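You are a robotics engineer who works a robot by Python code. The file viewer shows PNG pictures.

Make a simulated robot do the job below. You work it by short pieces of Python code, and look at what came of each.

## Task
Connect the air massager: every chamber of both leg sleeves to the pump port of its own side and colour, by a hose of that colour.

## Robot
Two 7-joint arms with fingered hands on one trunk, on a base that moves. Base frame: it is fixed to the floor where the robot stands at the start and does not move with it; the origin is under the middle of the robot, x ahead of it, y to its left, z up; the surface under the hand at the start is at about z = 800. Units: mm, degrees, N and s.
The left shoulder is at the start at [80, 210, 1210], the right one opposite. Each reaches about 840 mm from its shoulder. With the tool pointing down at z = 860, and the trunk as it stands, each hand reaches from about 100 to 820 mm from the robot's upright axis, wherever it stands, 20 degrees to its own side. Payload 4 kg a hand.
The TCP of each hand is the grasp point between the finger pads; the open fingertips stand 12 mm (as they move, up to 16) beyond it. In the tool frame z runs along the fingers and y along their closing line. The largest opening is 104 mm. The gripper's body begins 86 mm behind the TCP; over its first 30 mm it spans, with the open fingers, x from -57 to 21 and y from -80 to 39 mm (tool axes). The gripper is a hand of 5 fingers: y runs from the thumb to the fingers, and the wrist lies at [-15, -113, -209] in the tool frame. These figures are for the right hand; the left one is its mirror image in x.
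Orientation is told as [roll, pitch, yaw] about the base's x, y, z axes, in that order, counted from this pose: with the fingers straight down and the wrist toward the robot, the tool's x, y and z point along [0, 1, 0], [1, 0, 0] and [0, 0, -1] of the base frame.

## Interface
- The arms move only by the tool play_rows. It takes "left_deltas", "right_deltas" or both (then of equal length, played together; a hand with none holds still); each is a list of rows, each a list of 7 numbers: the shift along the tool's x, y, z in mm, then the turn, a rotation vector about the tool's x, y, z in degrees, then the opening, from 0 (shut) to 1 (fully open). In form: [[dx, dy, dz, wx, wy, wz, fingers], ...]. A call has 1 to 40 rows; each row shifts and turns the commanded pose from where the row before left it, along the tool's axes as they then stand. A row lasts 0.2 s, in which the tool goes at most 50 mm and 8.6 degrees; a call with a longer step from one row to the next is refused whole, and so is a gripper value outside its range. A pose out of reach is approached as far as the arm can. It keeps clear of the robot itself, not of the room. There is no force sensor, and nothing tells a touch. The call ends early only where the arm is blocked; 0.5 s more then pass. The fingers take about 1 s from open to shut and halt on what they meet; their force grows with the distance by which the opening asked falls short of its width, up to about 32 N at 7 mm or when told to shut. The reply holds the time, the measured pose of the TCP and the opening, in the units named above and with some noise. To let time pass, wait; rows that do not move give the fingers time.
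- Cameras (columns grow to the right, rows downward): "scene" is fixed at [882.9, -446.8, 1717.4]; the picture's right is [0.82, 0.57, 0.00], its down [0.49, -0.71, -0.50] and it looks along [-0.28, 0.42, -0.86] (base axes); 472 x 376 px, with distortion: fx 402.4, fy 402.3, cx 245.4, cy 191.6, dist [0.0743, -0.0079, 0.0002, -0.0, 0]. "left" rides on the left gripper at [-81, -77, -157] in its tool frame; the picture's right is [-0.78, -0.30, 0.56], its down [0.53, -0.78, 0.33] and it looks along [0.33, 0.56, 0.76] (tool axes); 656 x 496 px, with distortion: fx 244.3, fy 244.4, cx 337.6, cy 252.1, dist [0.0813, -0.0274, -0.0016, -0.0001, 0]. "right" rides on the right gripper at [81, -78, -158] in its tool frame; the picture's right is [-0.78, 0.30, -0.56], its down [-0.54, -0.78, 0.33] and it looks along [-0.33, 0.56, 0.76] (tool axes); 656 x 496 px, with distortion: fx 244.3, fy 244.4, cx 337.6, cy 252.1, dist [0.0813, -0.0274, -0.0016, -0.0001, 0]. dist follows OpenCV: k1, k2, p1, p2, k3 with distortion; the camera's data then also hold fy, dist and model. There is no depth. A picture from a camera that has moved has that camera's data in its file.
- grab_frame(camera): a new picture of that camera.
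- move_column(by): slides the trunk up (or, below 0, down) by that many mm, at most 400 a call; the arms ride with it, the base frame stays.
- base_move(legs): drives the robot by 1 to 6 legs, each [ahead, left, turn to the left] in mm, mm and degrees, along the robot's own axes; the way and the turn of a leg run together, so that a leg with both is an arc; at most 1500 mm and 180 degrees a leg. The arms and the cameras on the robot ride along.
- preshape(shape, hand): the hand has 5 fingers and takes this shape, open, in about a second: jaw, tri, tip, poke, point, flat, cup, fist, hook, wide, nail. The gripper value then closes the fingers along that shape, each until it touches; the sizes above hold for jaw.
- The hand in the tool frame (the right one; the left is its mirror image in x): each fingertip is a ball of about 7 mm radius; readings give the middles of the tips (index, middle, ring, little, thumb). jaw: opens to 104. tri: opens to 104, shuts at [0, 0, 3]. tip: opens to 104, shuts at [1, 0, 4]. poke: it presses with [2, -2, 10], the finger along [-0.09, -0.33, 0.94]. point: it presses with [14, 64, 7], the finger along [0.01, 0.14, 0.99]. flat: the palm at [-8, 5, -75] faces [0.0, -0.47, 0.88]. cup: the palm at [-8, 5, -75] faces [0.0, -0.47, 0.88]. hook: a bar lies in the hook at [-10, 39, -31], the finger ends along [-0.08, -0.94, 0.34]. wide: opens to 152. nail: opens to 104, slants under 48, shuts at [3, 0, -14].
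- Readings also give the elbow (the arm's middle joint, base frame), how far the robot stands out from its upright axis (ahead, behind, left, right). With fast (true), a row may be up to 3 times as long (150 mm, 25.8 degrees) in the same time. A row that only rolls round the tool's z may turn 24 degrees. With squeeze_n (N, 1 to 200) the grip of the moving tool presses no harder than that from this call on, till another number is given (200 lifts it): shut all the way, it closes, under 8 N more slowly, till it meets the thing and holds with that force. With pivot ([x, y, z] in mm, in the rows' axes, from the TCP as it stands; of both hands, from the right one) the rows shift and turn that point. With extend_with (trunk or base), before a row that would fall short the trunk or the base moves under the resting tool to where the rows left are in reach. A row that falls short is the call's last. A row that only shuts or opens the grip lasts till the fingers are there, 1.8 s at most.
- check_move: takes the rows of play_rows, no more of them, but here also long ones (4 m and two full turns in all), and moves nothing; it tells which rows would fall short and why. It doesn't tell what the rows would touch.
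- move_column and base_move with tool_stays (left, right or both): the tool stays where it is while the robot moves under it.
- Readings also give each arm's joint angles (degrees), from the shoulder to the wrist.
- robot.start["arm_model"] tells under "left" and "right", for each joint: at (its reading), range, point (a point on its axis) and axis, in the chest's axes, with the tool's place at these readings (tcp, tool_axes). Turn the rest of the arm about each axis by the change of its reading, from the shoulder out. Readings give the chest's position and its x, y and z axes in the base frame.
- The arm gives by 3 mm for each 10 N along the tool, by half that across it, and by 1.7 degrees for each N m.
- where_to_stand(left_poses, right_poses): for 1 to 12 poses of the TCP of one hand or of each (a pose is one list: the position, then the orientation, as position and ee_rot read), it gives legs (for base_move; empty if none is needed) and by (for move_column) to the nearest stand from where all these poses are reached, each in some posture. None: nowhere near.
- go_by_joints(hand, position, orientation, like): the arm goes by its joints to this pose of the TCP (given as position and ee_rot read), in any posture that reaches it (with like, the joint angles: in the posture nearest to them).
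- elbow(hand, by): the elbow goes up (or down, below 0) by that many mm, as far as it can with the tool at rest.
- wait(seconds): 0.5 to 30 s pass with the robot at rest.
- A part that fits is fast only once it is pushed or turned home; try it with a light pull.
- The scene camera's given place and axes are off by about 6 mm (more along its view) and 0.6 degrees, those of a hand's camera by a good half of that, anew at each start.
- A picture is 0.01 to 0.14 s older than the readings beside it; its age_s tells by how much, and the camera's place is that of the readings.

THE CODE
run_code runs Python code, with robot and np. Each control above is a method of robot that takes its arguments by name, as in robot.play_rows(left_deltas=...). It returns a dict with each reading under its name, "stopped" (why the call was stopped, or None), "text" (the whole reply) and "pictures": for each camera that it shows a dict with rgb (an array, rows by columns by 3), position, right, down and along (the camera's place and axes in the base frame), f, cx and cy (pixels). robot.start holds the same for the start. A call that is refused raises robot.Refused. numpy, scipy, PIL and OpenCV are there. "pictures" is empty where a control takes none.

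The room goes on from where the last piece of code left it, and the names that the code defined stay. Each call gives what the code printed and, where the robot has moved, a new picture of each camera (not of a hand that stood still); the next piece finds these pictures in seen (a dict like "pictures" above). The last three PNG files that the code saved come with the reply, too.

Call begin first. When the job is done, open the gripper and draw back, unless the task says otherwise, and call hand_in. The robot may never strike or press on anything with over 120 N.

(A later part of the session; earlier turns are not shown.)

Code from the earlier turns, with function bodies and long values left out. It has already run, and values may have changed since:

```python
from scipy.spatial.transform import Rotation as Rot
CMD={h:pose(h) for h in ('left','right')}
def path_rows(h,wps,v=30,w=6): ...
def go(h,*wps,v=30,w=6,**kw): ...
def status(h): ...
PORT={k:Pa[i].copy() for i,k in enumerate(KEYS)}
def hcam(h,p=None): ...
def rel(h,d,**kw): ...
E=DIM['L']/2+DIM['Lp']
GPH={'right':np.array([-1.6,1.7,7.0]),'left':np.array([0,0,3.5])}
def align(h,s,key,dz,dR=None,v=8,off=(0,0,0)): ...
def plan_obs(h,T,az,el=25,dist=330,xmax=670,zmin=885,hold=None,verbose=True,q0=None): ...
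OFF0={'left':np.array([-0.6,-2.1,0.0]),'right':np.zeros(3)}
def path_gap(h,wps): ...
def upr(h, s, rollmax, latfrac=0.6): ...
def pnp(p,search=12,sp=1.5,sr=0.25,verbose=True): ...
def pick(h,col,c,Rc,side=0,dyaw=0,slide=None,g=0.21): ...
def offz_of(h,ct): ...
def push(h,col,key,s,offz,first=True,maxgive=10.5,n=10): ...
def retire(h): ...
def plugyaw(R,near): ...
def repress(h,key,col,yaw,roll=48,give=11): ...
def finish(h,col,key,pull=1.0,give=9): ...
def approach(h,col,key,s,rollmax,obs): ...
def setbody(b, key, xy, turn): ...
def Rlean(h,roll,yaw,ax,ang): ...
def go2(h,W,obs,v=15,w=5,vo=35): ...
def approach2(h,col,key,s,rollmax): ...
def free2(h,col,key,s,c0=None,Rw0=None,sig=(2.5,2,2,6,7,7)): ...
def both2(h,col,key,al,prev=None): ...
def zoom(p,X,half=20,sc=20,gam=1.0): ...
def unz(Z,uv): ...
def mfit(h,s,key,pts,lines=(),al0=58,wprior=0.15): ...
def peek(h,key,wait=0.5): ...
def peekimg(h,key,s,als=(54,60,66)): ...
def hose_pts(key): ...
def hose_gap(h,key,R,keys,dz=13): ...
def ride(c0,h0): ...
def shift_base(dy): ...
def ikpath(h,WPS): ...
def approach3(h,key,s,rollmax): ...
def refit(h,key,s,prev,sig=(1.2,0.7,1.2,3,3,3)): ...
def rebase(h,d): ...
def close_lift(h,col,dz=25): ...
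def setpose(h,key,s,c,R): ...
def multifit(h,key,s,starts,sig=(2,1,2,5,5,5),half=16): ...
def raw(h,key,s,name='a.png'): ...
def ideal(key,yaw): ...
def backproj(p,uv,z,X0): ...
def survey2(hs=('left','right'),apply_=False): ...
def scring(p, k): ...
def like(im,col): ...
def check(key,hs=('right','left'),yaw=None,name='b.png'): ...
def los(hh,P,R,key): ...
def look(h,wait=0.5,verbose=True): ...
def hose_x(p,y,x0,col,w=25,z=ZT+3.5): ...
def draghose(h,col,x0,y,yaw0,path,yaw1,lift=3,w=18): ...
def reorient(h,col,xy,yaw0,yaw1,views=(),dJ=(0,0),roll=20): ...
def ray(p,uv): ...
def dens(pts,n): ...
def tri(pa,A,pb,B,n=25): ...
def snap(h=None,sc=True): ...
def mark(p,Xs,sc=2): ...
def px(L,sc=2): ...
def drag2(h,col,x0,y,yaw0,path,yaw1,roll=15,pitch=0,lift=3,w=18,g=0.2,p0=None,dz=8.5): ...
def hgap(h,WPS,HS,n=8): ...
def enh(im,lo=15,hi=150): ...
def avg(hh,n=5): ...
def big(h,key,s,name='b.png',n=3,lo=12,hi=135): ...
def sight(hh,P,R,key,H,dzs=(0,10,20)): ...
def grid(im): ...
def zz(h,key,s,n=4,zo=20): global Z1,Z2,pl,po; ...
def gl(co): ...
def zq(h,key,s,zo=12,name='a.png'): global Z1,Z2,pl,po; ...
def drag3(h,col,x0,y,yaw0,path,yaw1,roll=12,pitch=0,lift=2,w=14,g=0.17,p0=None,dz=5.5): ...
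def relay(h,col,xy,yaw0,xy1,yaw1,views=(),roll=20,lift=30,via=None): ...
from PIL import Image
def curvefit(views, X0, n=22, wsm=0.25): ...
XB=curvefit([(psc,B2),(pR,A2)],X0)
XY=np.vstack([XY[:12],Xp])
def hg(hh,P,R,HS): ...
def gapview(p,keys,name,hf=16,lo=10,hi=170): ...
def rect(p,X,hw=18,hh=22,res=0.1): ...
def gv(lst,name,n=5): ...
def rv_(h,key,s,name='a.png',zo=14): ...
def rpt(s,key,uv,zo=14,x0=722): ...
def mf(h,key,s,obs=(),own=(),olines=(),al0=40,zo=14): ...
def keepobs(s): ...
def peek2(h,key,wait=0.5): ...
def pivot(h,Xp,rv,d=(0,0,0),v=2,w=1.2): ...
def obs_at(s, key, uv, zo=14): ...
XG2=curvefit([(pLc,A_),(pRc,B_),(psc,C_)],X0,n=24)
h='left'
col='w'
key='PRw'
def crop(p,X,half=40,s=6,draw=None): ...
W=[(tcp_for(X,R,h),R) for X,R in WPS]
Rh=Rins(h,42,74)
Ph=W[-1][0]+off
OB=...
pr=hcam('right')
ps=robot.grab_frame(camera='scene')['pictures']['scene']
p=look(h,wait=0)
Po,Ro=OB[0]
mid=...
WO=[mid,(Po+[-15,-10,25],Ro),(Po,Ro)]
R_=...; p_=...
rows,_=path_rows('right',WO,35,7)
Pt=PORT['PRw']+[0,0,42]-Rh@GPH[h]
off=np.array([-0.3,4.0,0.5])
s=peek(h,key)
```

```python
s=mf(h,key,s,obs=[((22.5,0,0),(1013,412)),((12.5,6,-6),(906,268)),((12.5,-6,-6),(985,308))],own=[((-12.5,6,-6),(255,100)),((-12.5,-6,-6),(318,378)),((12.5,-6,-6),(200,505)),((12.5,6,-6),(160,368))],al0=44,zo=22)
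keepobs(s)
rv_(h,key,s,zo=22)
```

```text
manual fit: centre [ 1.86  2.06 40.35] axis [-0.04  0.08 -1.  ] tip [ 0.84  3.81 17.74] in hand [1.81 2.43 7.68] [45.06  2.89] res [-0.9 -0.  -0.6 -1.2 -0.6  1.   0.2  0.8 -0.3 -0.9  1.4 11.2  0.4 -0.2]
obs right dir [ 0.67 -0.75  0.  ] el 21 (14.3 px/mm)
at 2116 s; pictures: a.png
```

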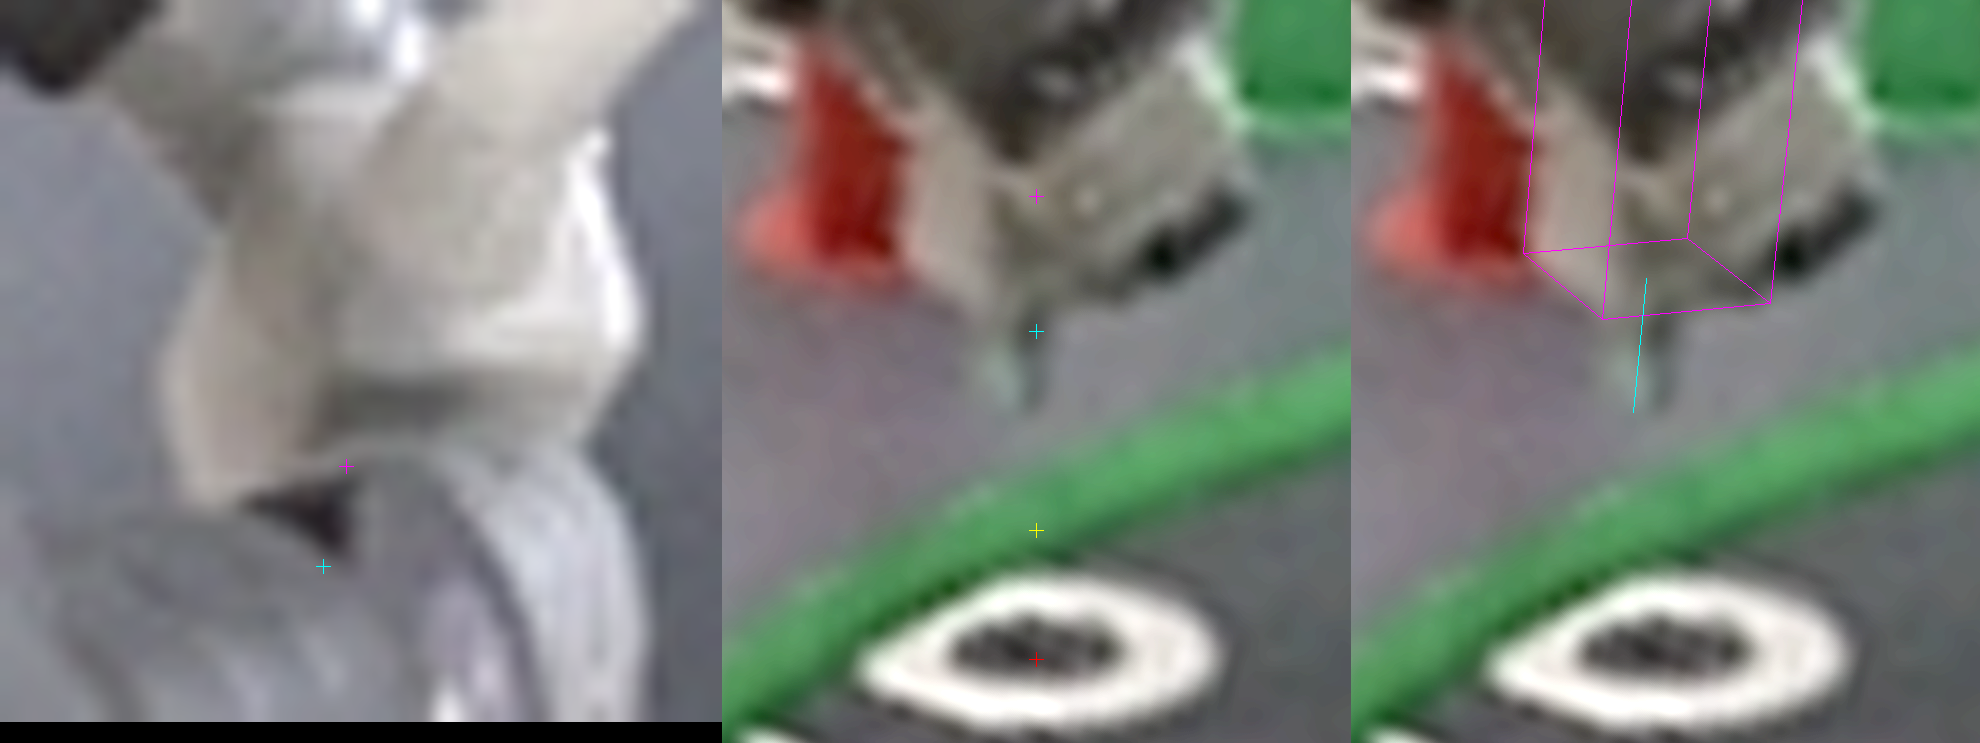

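```python
s=mf(h,key,s,obs=[((22.5,0,0),(1015,412)),((12.5,6,-6),(904,264)),((12.5,-6,-6),(983,310))],own=[((-12.5,6,-6),(255,100)),((-12.5,-6,-6),(318,378)),((12.5,6,-6),(160,368)),((-12.5,-6,6),(635,345))],al0=44,zo=22)
keepobs(s); s0=s
align(h,s,key,3.5,upr(h,s,50,0.7))
s=peek2(h,key); 
s['cw']=s['P']+s['Rt']@s0['ct']; s['Rw']=s['Rt']@s0['Rpt']; print('pred tip',s['cw']+E*s['Rw'][:,0]-PORT[key],s['Rw'][:,0])
rv_(h,key,s,zo=18)
```

```text
manual fit: centre [ 1.73  1.61 40.68] axis [-0.05  0.07 -1.  ] tip [ 0.62  3.28 18.07] in hand [1.59 1.97 7.43] [45.24  2.62] res [-0.8 -0.2 -0.1 -1.1 -0.1  0.4  0.6  1.4  0.4 -0.3  0.6  0.6 -3.5 -0.4]
pinch-port [-3.82 -0.49 28.02] give [-1.66  3.09  4.1 ] index [-1.2, 12.5, 4.0] thumb [0.8, -11.3, 2.2] e [-45.83   1.69  73.87]
pred tip [-1.91  0.69  2.66] [ 0.01  0.01 -1.  ]
obs right dir [ 0.67 -0.75  0.  ] el 21 (14.3 px/mm)
at 2117 s; pictures: scene, left, a.png
```

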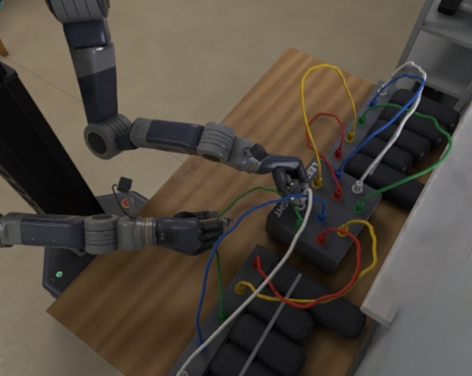

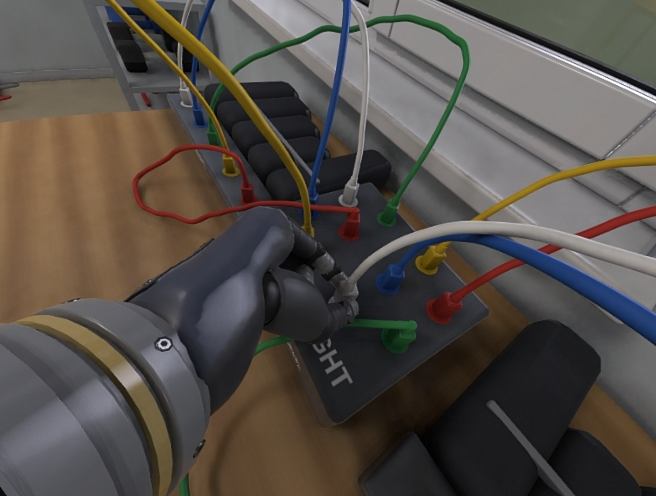

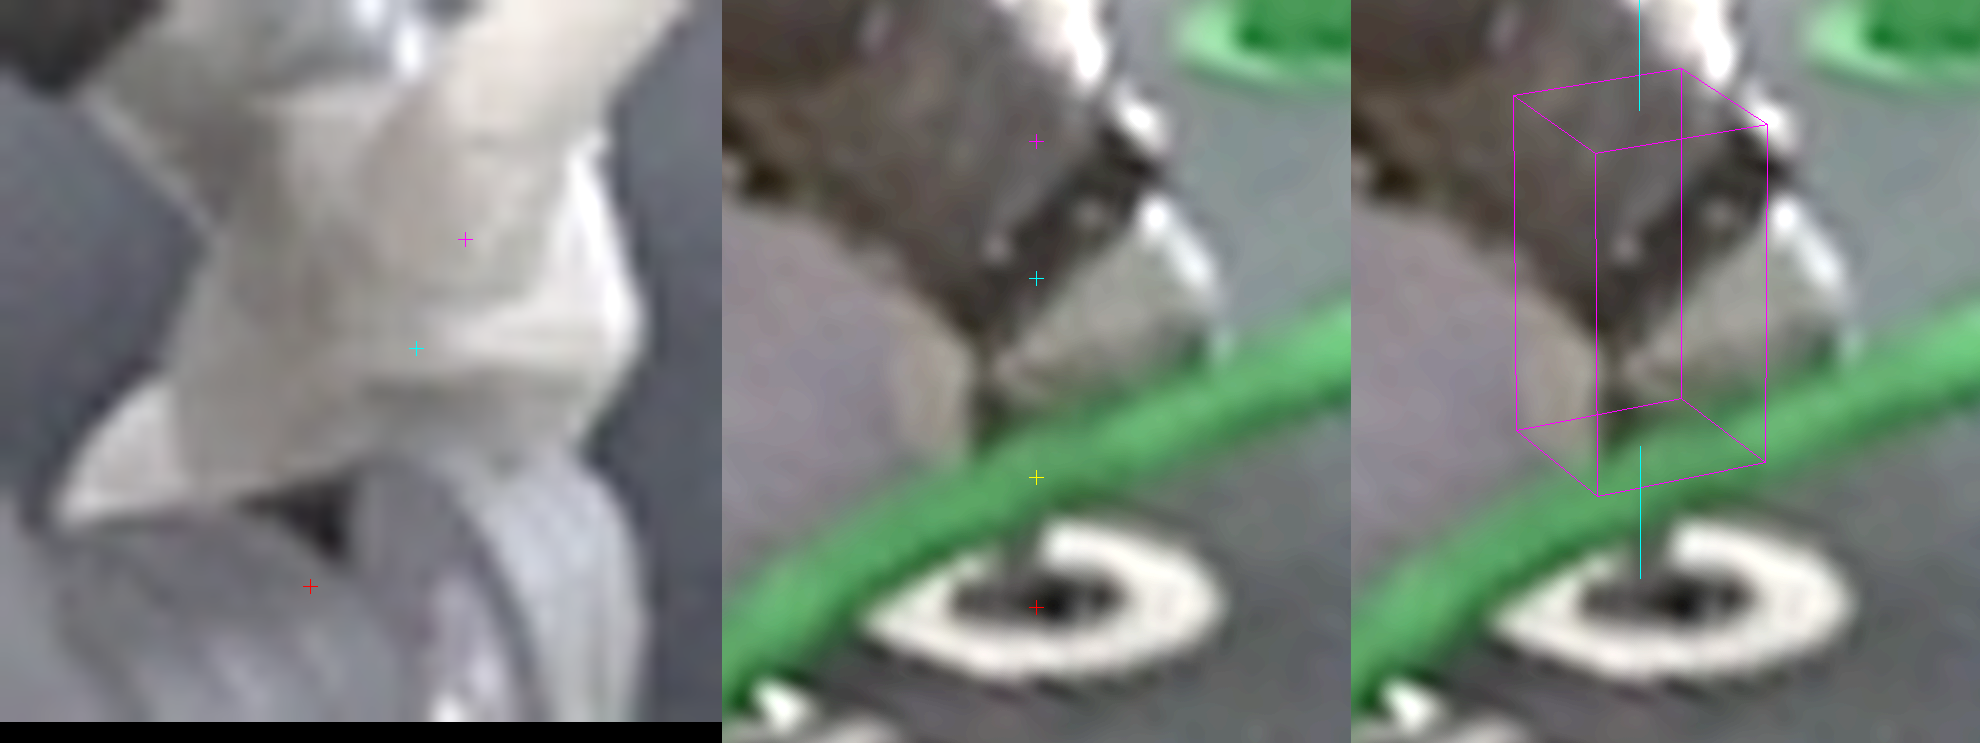

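```python
rel(h,[1.5,-0.6,0],v=4)
s=peek2(h,key); OFF0[h]=s['P']-CMD[h][0]
def pred(s):
    s['cw']=s['P']+s['Rt']@s0['ct']; s['Rw']=s['Rt']@s0['Rpt']; print('pred tip',s['cw']+E*s['Rw'][:,0]-PORT[key],'top',s['cw']-12.5*s['Rw'][:,0]-PORT[key])
pred(s); rv_(h,key,s,'a.png',zo=18)
rel(h,[0,0,-6.5],v=4); s=peek2(h,key); pred(s); rv_(h,key,s,'b.png',zo=18)
Image.fromarray(s['po']['rgb']).resize((1312,992),Image.LANCZOS).save('c.png')
```

```text
pinch-port [-1.27 -0.74 27.28] give [-0.61  3.44  3.36] index [-1.2, 12.5, 4.0] thumb [0.8, -11.3, 2.2] e [-45.8    1.65  73.87]
pred tip [0.63 0.46 1.93] top [ 0.14 -0.02 37.12]
obs right dir [ 0.67 -0.75  0.  ] el 21 (14.3 px/mm)
pinch-port [-0.68 -1.9  21.64] give [ 0.57 -1.16  0.85] index [-1.2, 12.5, 4.0] thumb [0.8, -10.7, 3.1] e [-46.1    1.59  73.9 ]
pred tip [ 1.35 -0.71 -3.7 ] top [ 0.67 -1.17 31.49]
obs right dir [ 0.67 -0.75  0.  ] el 21 (14.3 px/mm)
at 2120 s; pictures: scene, left, a.png, b.png, c.png
```

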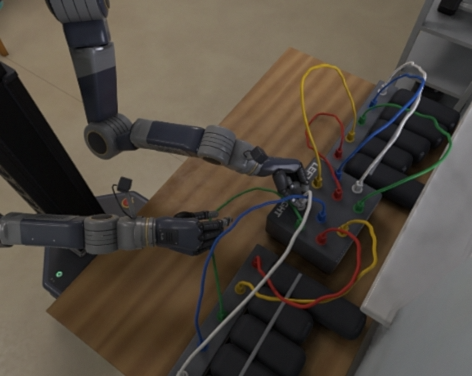

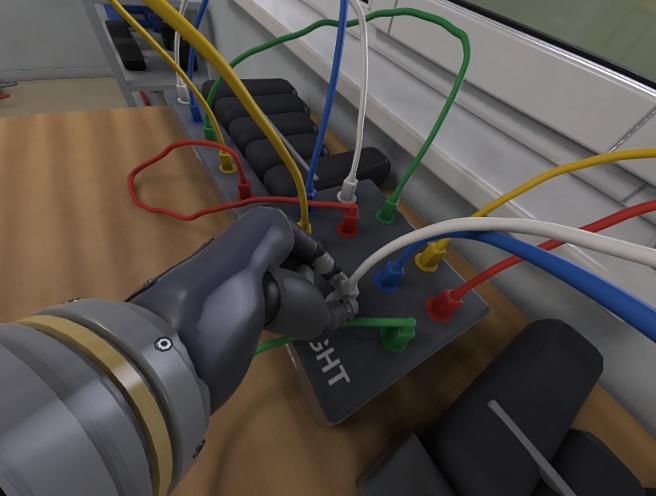

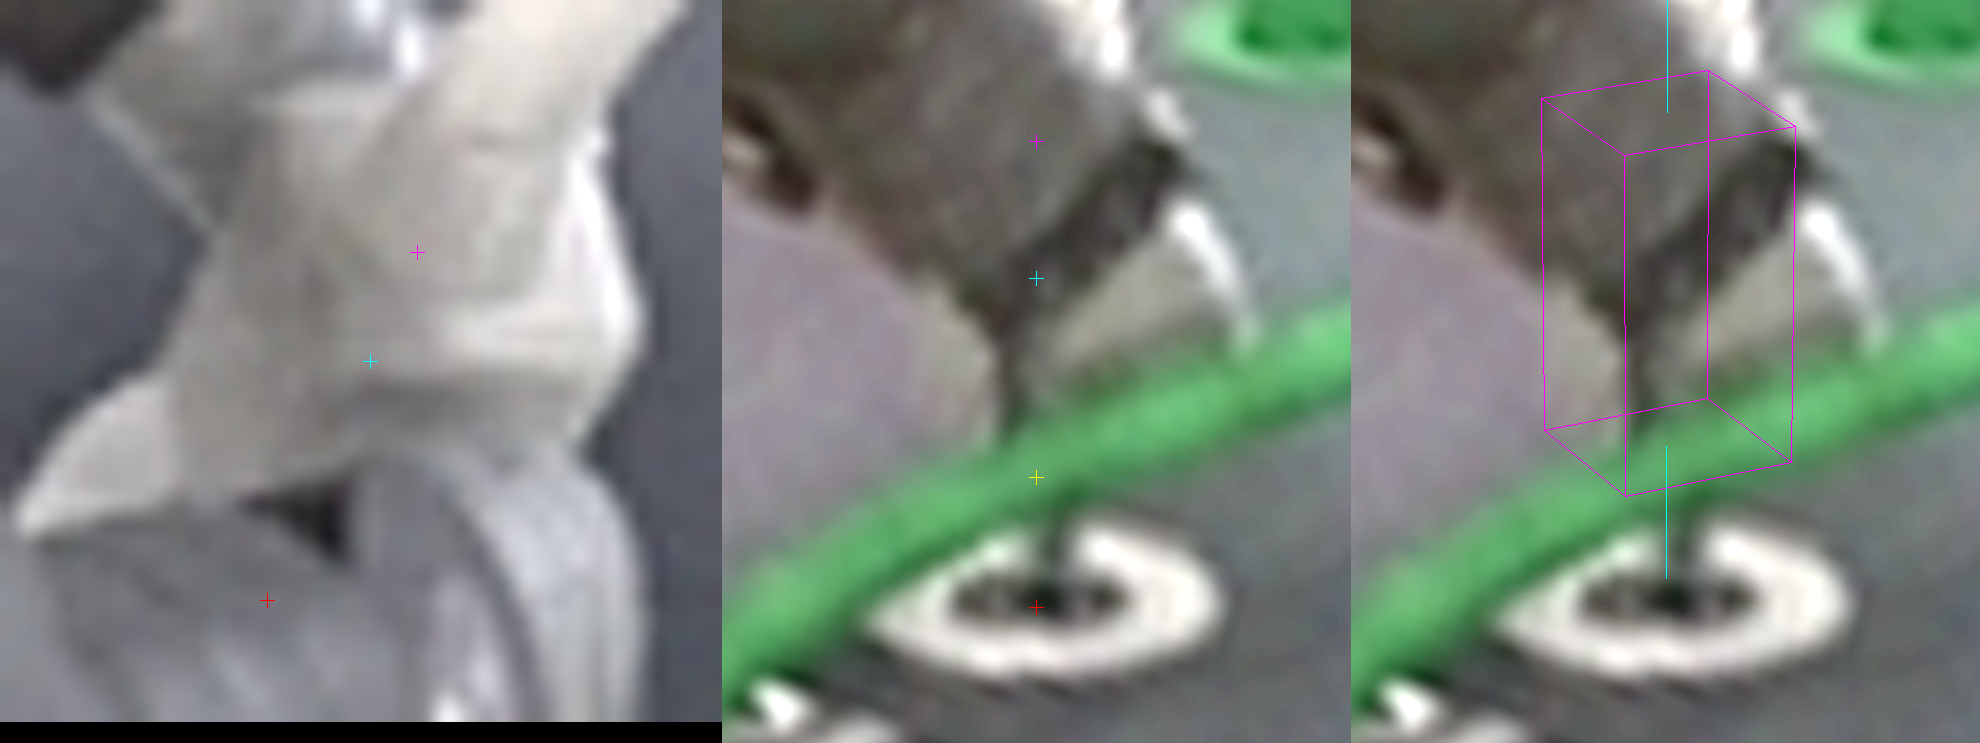

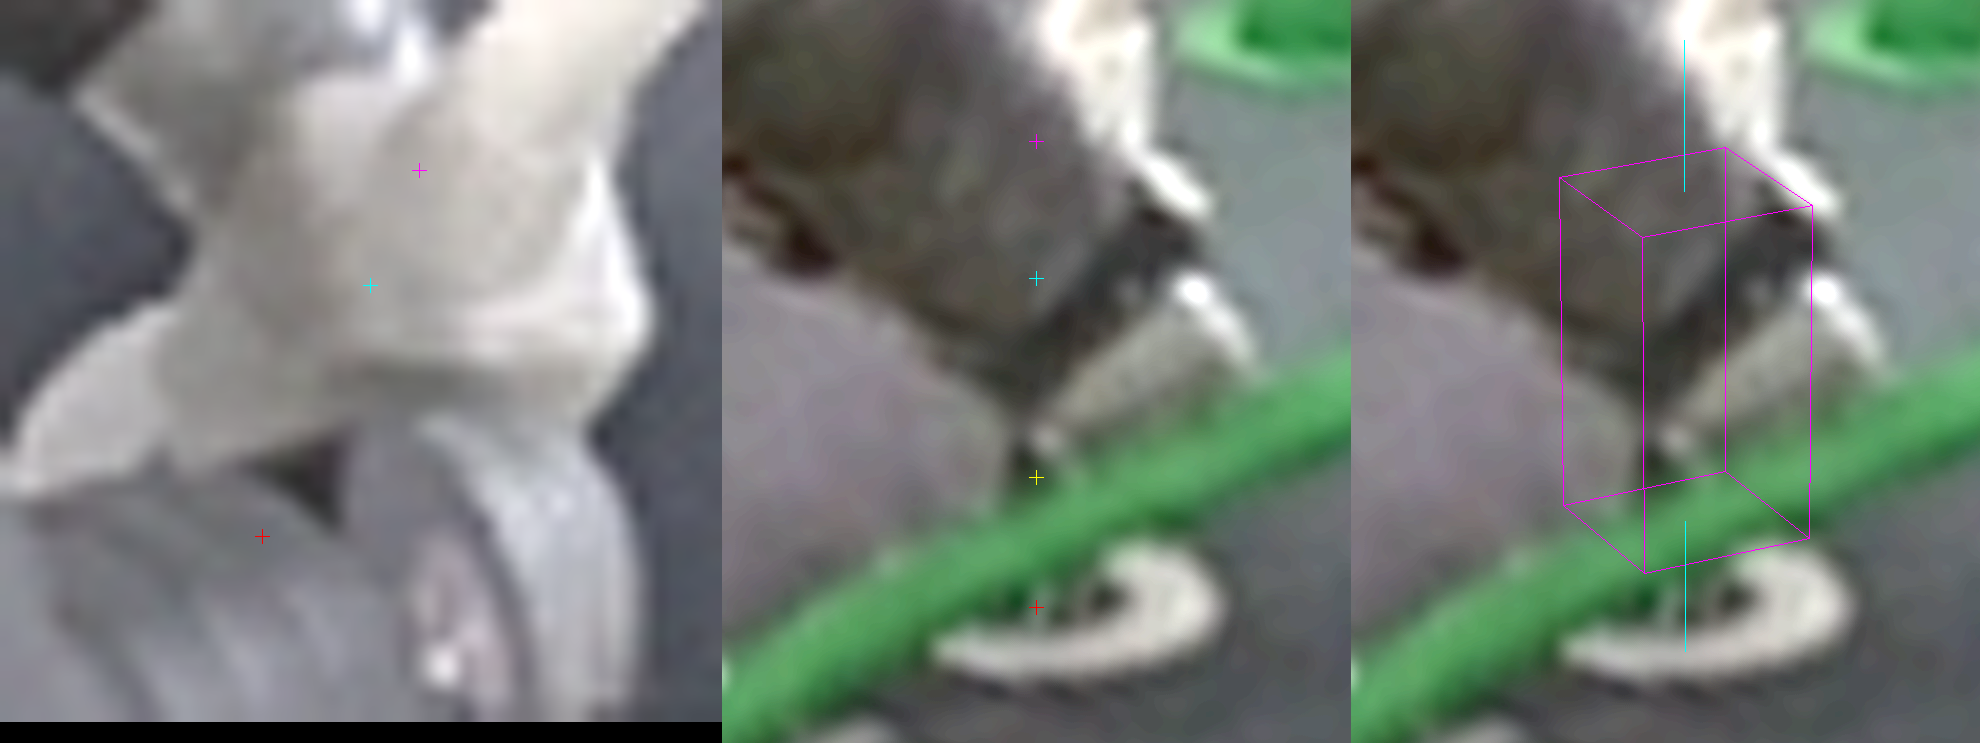

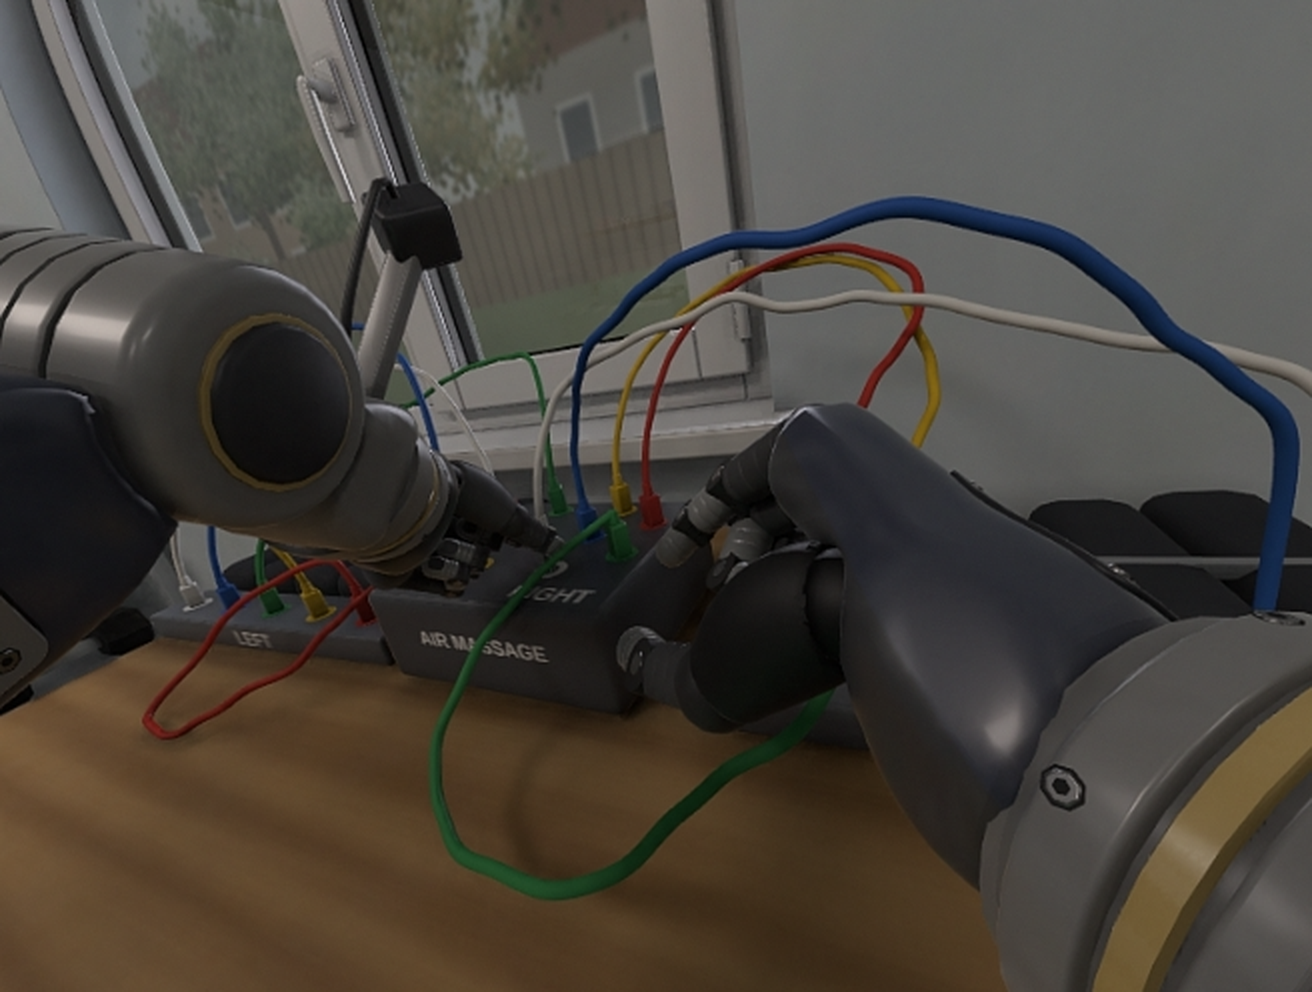

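```python
rel(h,[-0.8,1.0,-4],v=4); s=peek2(h,key); pred(s); rv_(h,key,s,'a.png',zo=14)
rel(h,[0,0,-3],v=3); s=peek2(h,key); pred(s); rv_(h,key,s,'b.png',zo=14)
```

```text
pinch-port [-1.54 -1.21 19.96] give [ 0.49 -1.46  3.16] index [-1.2, 12.5, 4.0] thumb [0.2, -9.9, 3.5] e [-46.32   1.57  73.86]
pred tip [ 0.58 -0.04 -5.37] top [-0.23 -0.48 29.81]
obs right dir [ 0.67 -0.75  0.  ] el 22 (14.3 px/mm)
pinch-port [-1.47 -0.96 18.26] give [ 0.55 -1.23  4.45] index [-1.2, 12.5, 4.0] thumb [-0.3, -9.8, 3.6] e [-46.49   1.37  73.86]
pred tip [ 0.76  0.27 -7.06] top [-0.19 -0.25 28.13]
obs right dir [ 0.67 -0.75  0.  ] el 22 (14.3 px/mm)
at 2123 s; pictures: scene, left, a.png, b.png
```

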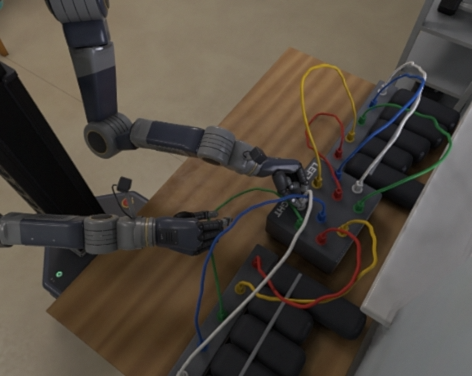

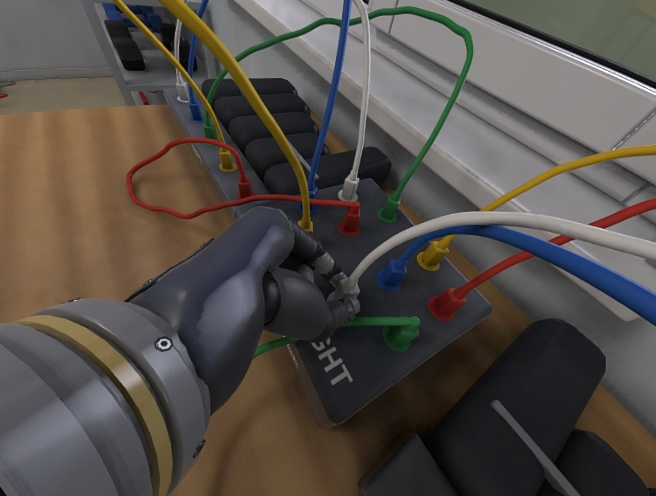

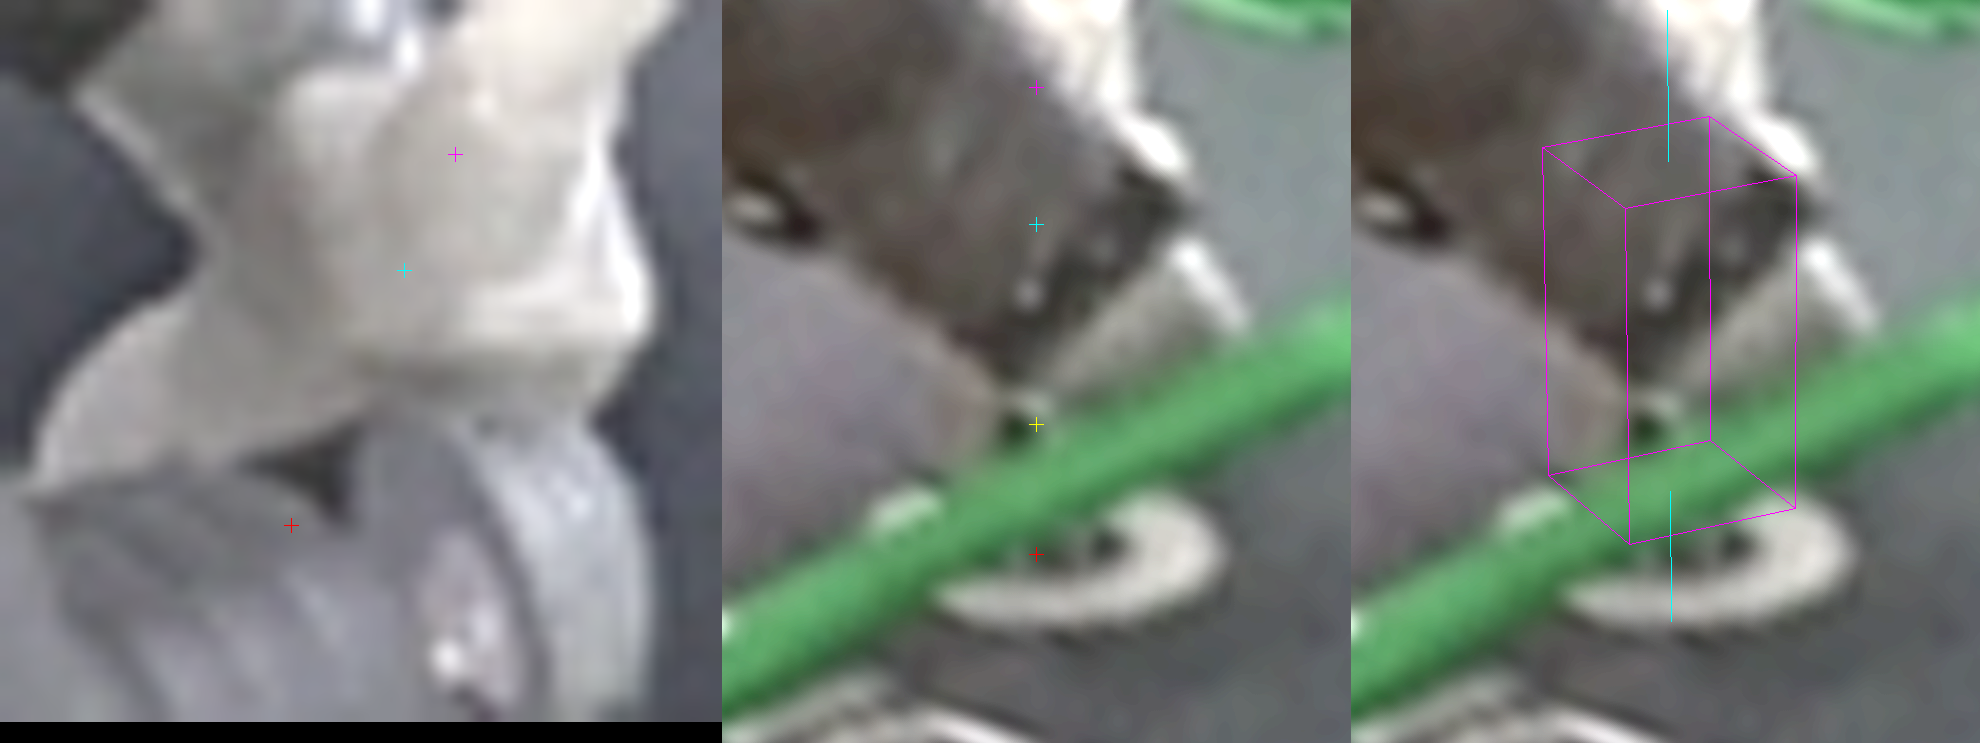

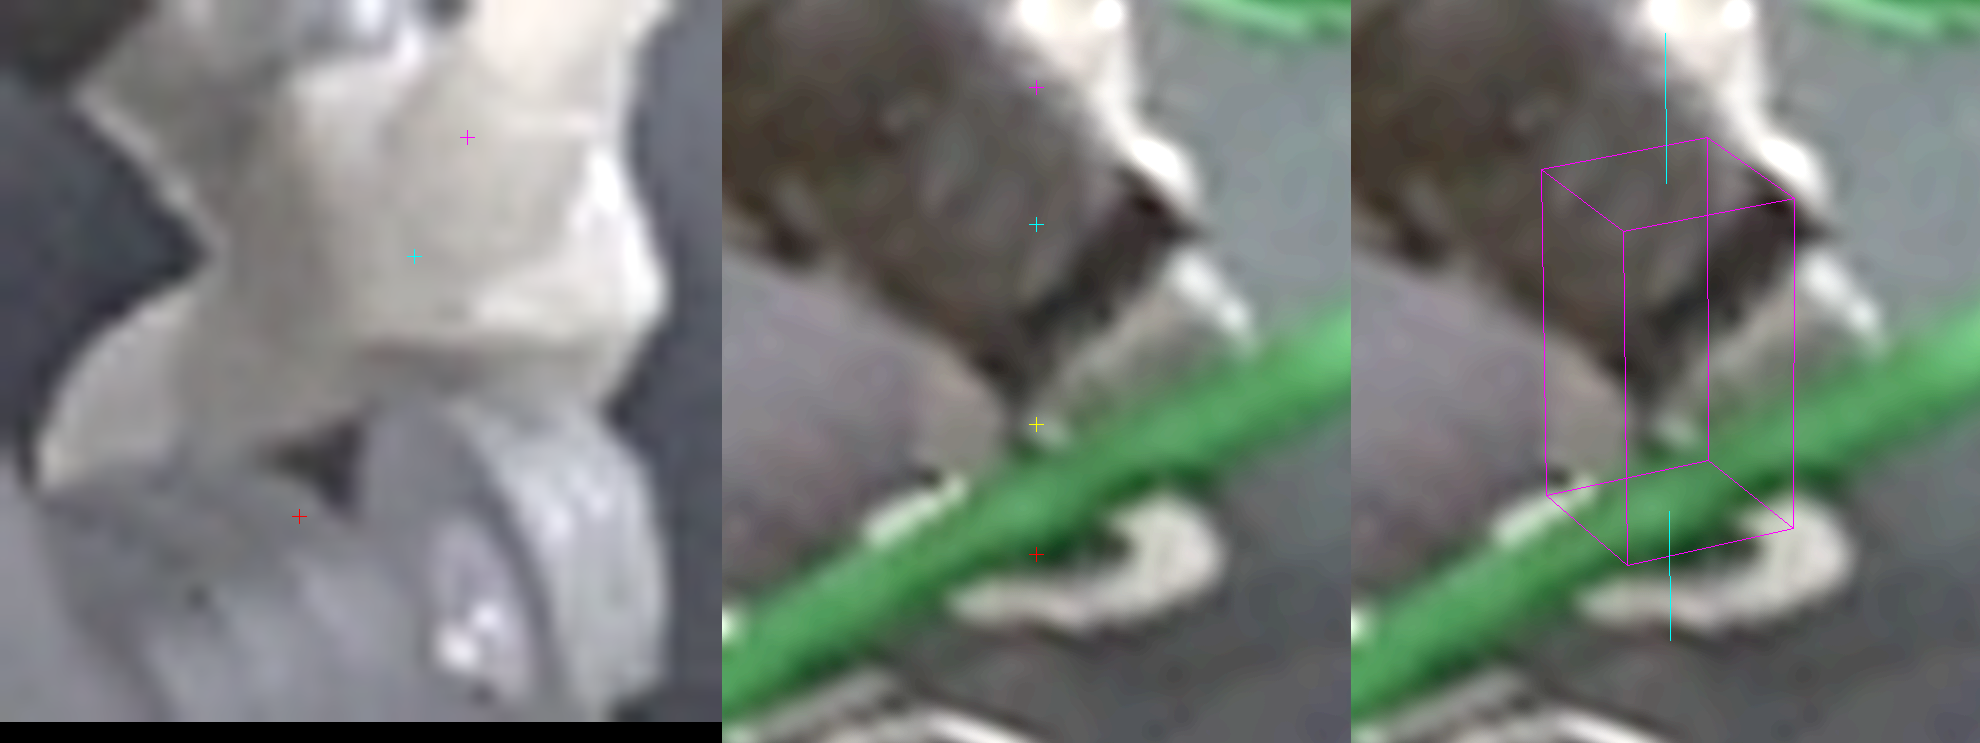

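```python
rel(h,[-0.4,0.4,-3],v=3); s=peek2(h,key); pred(s); rv_(h,key,s,'a.png',zo=14)
```

```text
pinch-port [-1.94 -0.84 15.17] give [ 0.49 -1.51  4.36] index [-1.2, 12.5, 4.0] thumb [-0.3, -9.8, 3.6] e [-46.38   1.44  73.88]
pred tip [  0.23   0.37 -10.16] top [-0.64 -0.13 25.03]
obs right dir [ 0.67 -0.75  0.  ] el 22 (14.3 px/mm)
at 2125 s; pictures: scene, left, a.png
```

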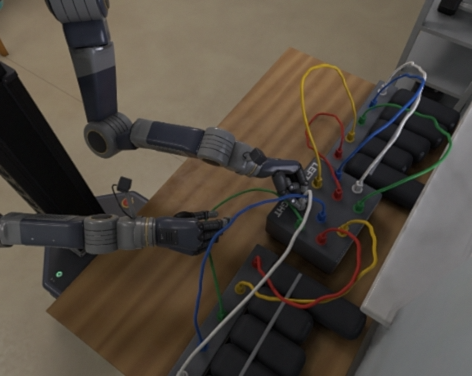

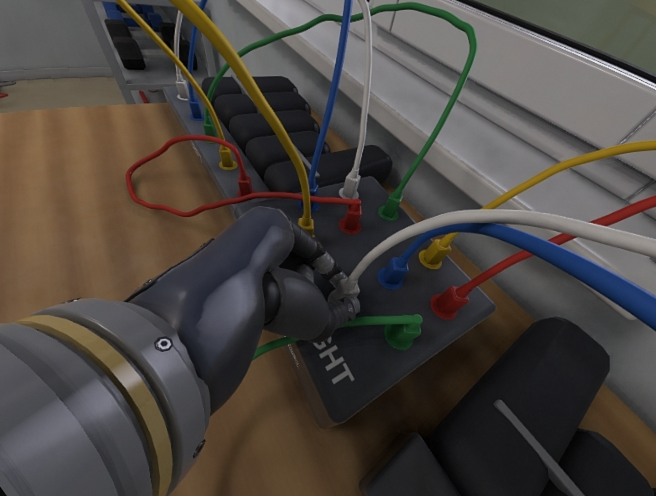

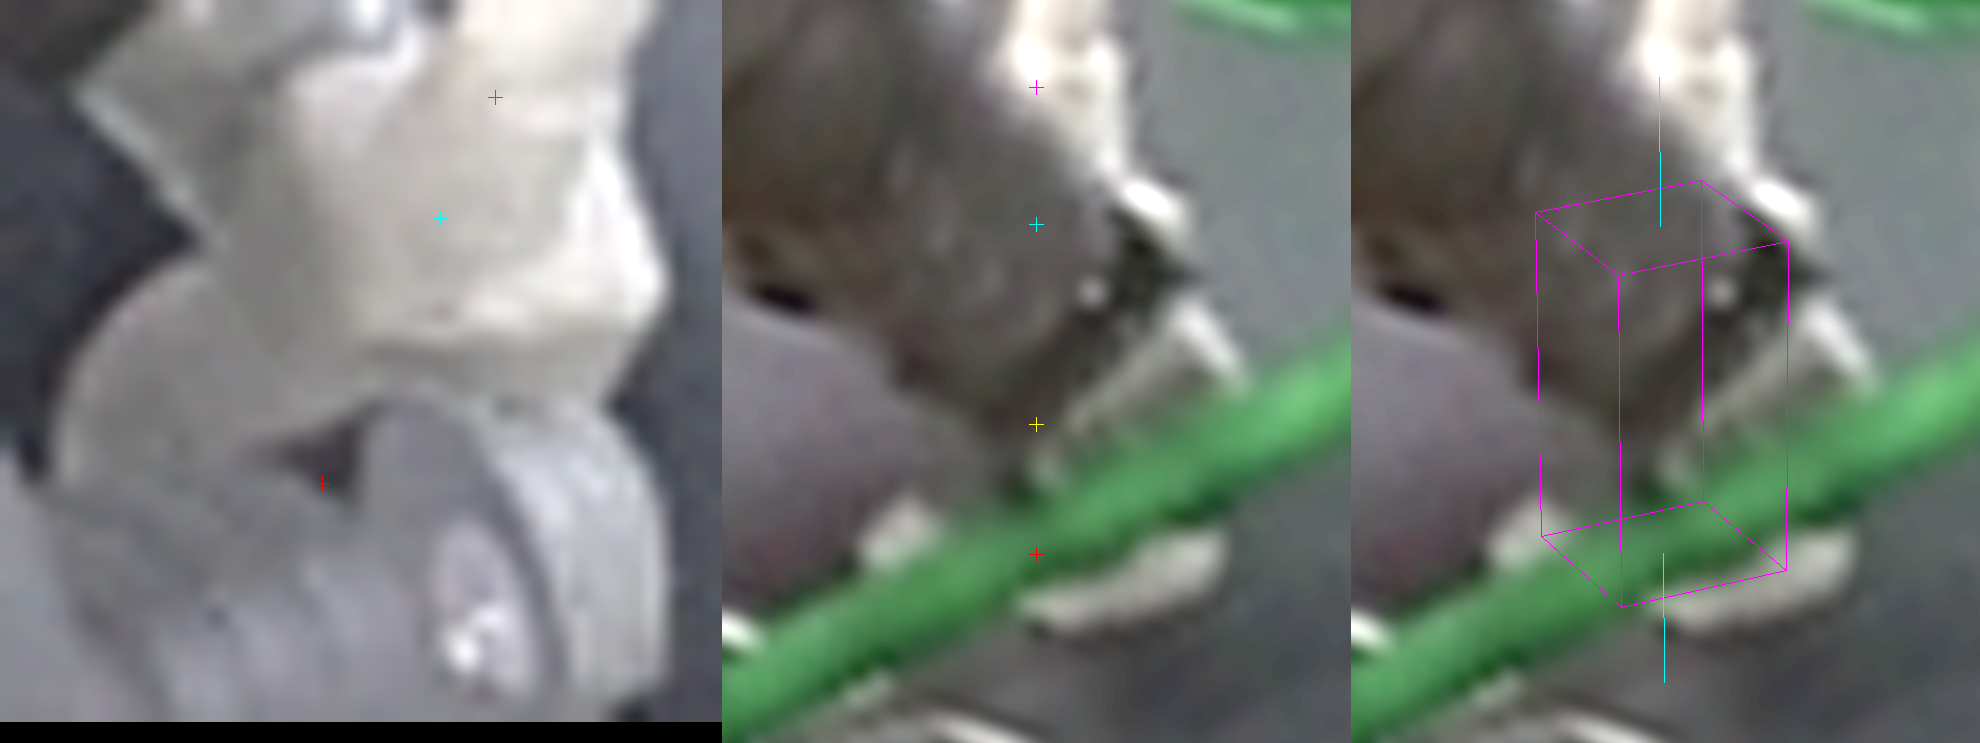

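```python
rel(h,[-0.3,0.3,-2.5],v=3); s=peek2(h,key); pred(s); rv_(h,key,s,'a.png',zo=14)
rel(h,[0,0,-2.5],v=3); s=peek2(h,key); pred(s); rv_(h,key,s,'b.png',zo=14)
```

```text
pinch-port [-2.43 -0.86 14.21] give [ 0.28 -1.82  5.89] index [-1.2, 12.5, 4.0] thumb [-0.3, -9.8, 3.6] e [-46.57   1.35  73.84]
pred tip [ -0.17   0.37 -11.11] top [-1.17 -0.15 24.08]
obs right dir [ 0.67 -0.75  0.  ] el 22 (14.3 px/mm)
pinch-port [-2.47 -0.8  14.05] give [ 0.23 -1.75  8.22] index [-1.2, 12.5, 4.0] thumb [-0.6, -10.9, 2.1] e [-46.73   1.35  73.78]
pred tip [ -0.14   0.41 -11.26] top [-1.24 -0.08 23.91]
obs right dir [ 0.67 -0.75  0.  ] el 22 (14.3 px/mm)
at 2127 s; pictures: scene, a.png, b.png
```

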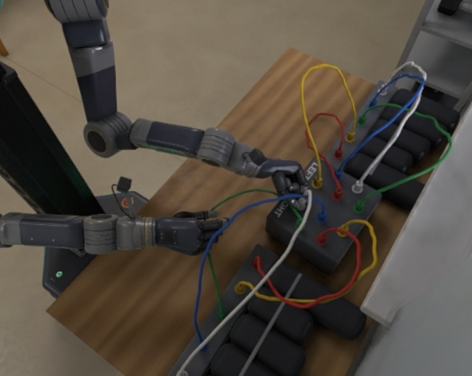

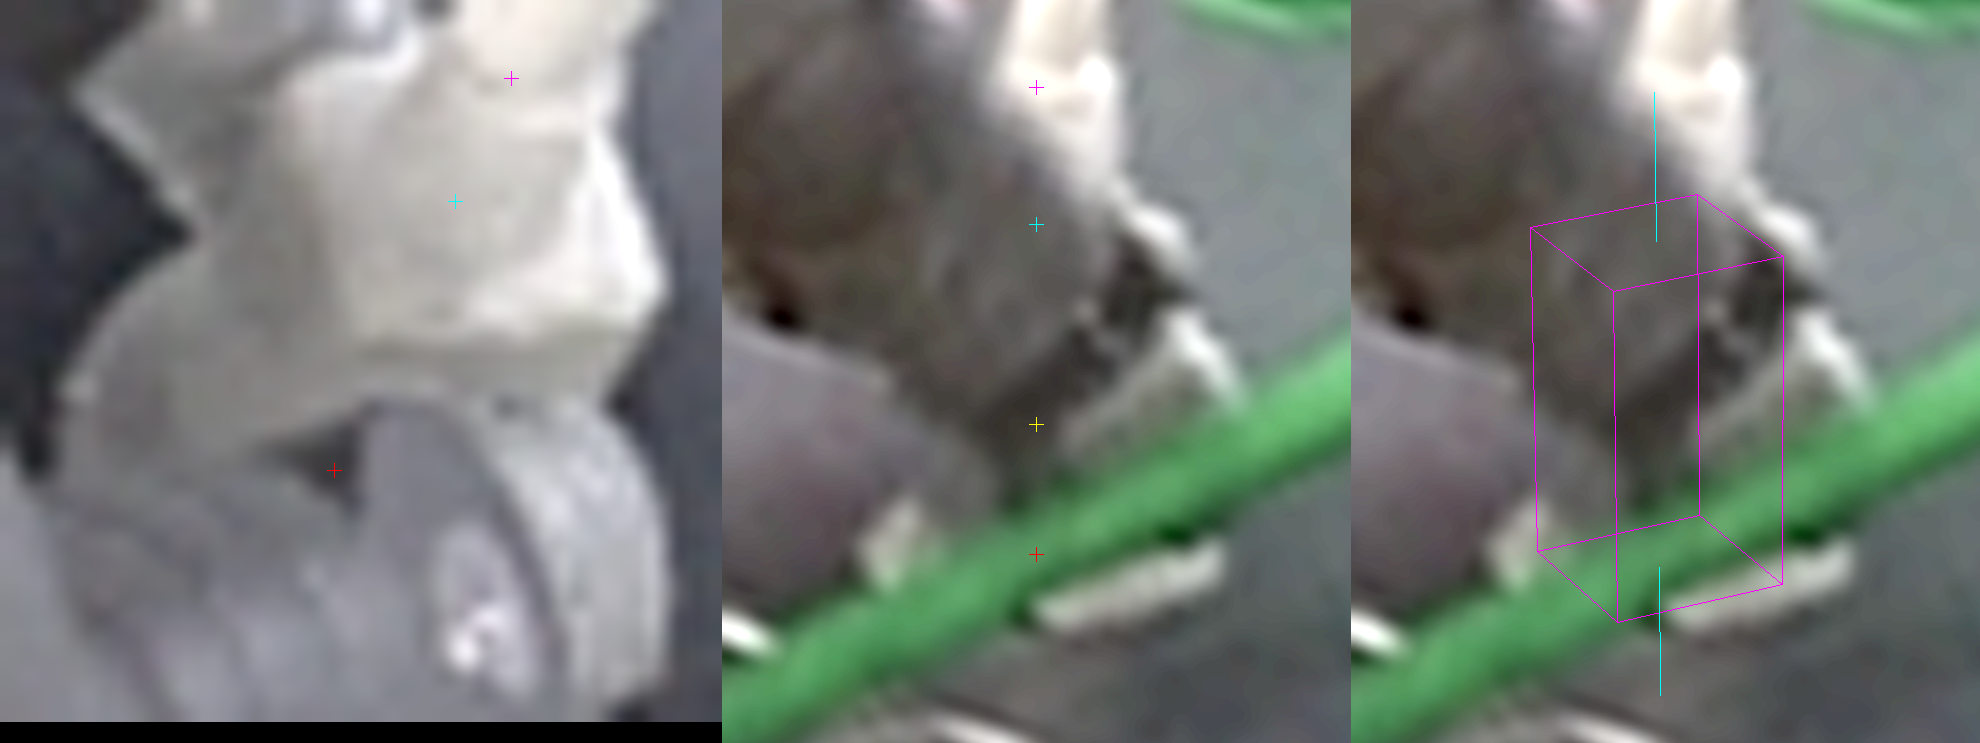

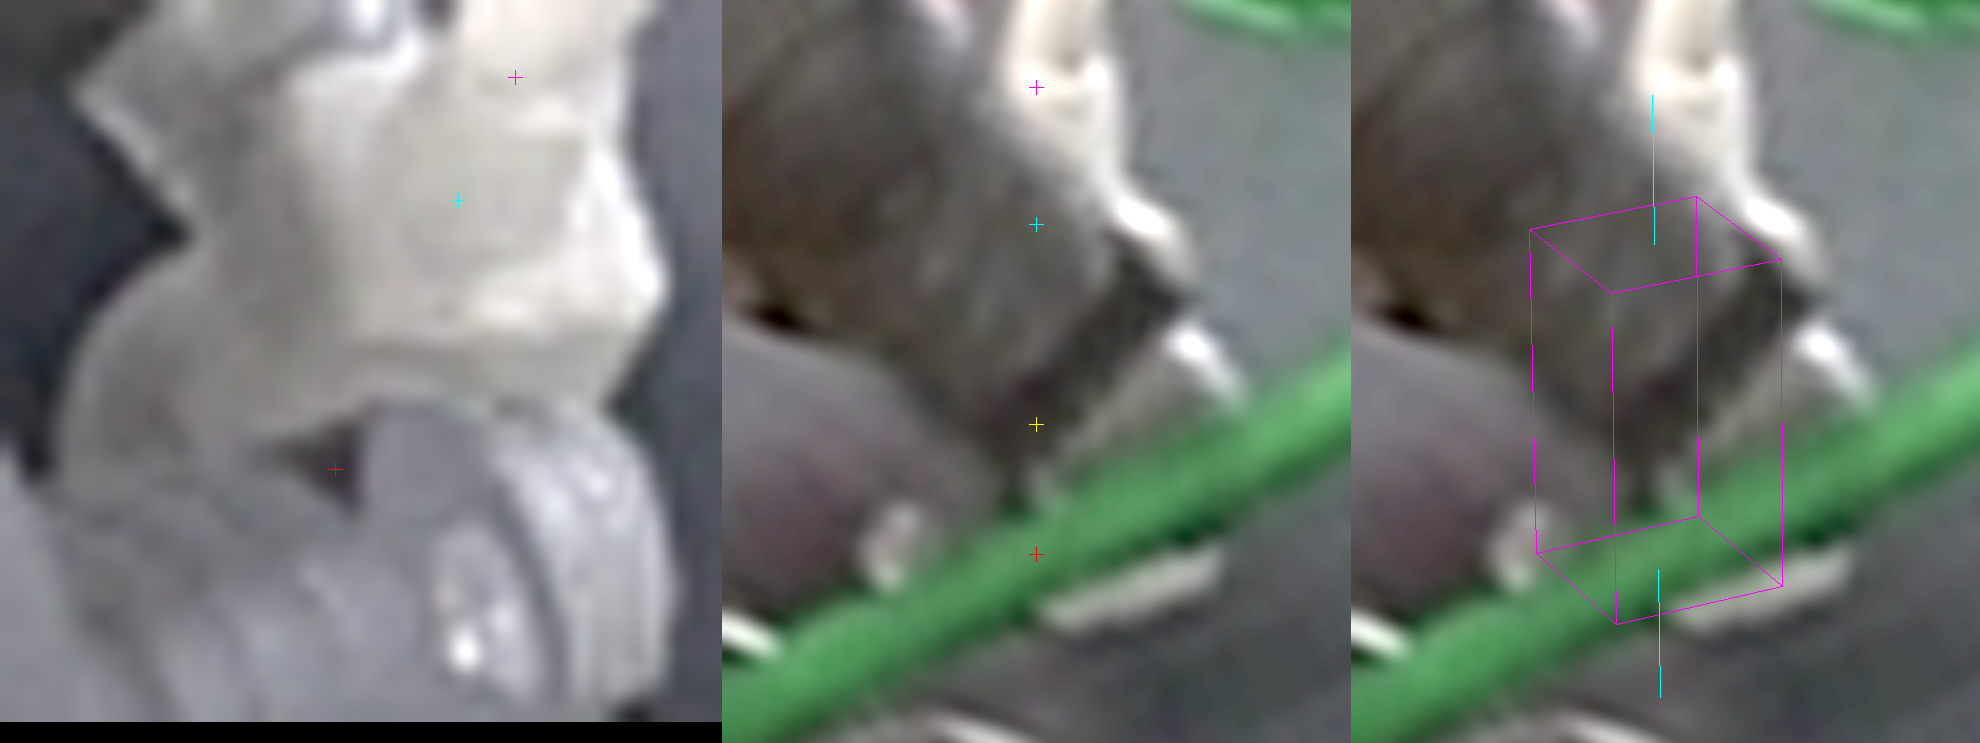

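```python
finish(h,col,key)
status(h)
```

```text
press 14.0/8.2  pull 15.3/-0.6  press 13.4/8.4 (pinch height/give)
pnp left PLw~ PLg~ PLr~ PLb~ PLy~ PRr~ PRb~ PRg~ PRw~ SLy~ SLg~ SRr~ shift [-1.44  0.9  -0.92] rot [-0.29  0.24 -0.03] rms 0.17
left true tcp [665.12  30.33 955.45] [-45.76   1.79  73.82] off [-0.05  4.1   0.08]
pnp right PLr~ PLy~ PRr~ PRg~ PRw~ shift [-0.99 -1.25 -1.59] rot [-0.06  0.29  0.1 ] rms 0.27
right true tcp [ 617.59 -146.09  943.34] [ 58.14 -28.42  -5.04] off [-6.48  3.87 -4.08]
PRw gap 0.4 centre [0.07 0.06] axis [ 0.01 -0.   -1.  ] score 0.54
left [665.2  29.7 956. ] [-45.7   1.7  74. ] w 30.9 q [-50.4  21.9  54.7 108.9 -35.2 -67.1  76.3] el [239.3 -95.9 930.1] err [0.03 3.46 0.62] [0.62 0.   0.07]
at 2137 s; pictures: scene, left, b.png
```

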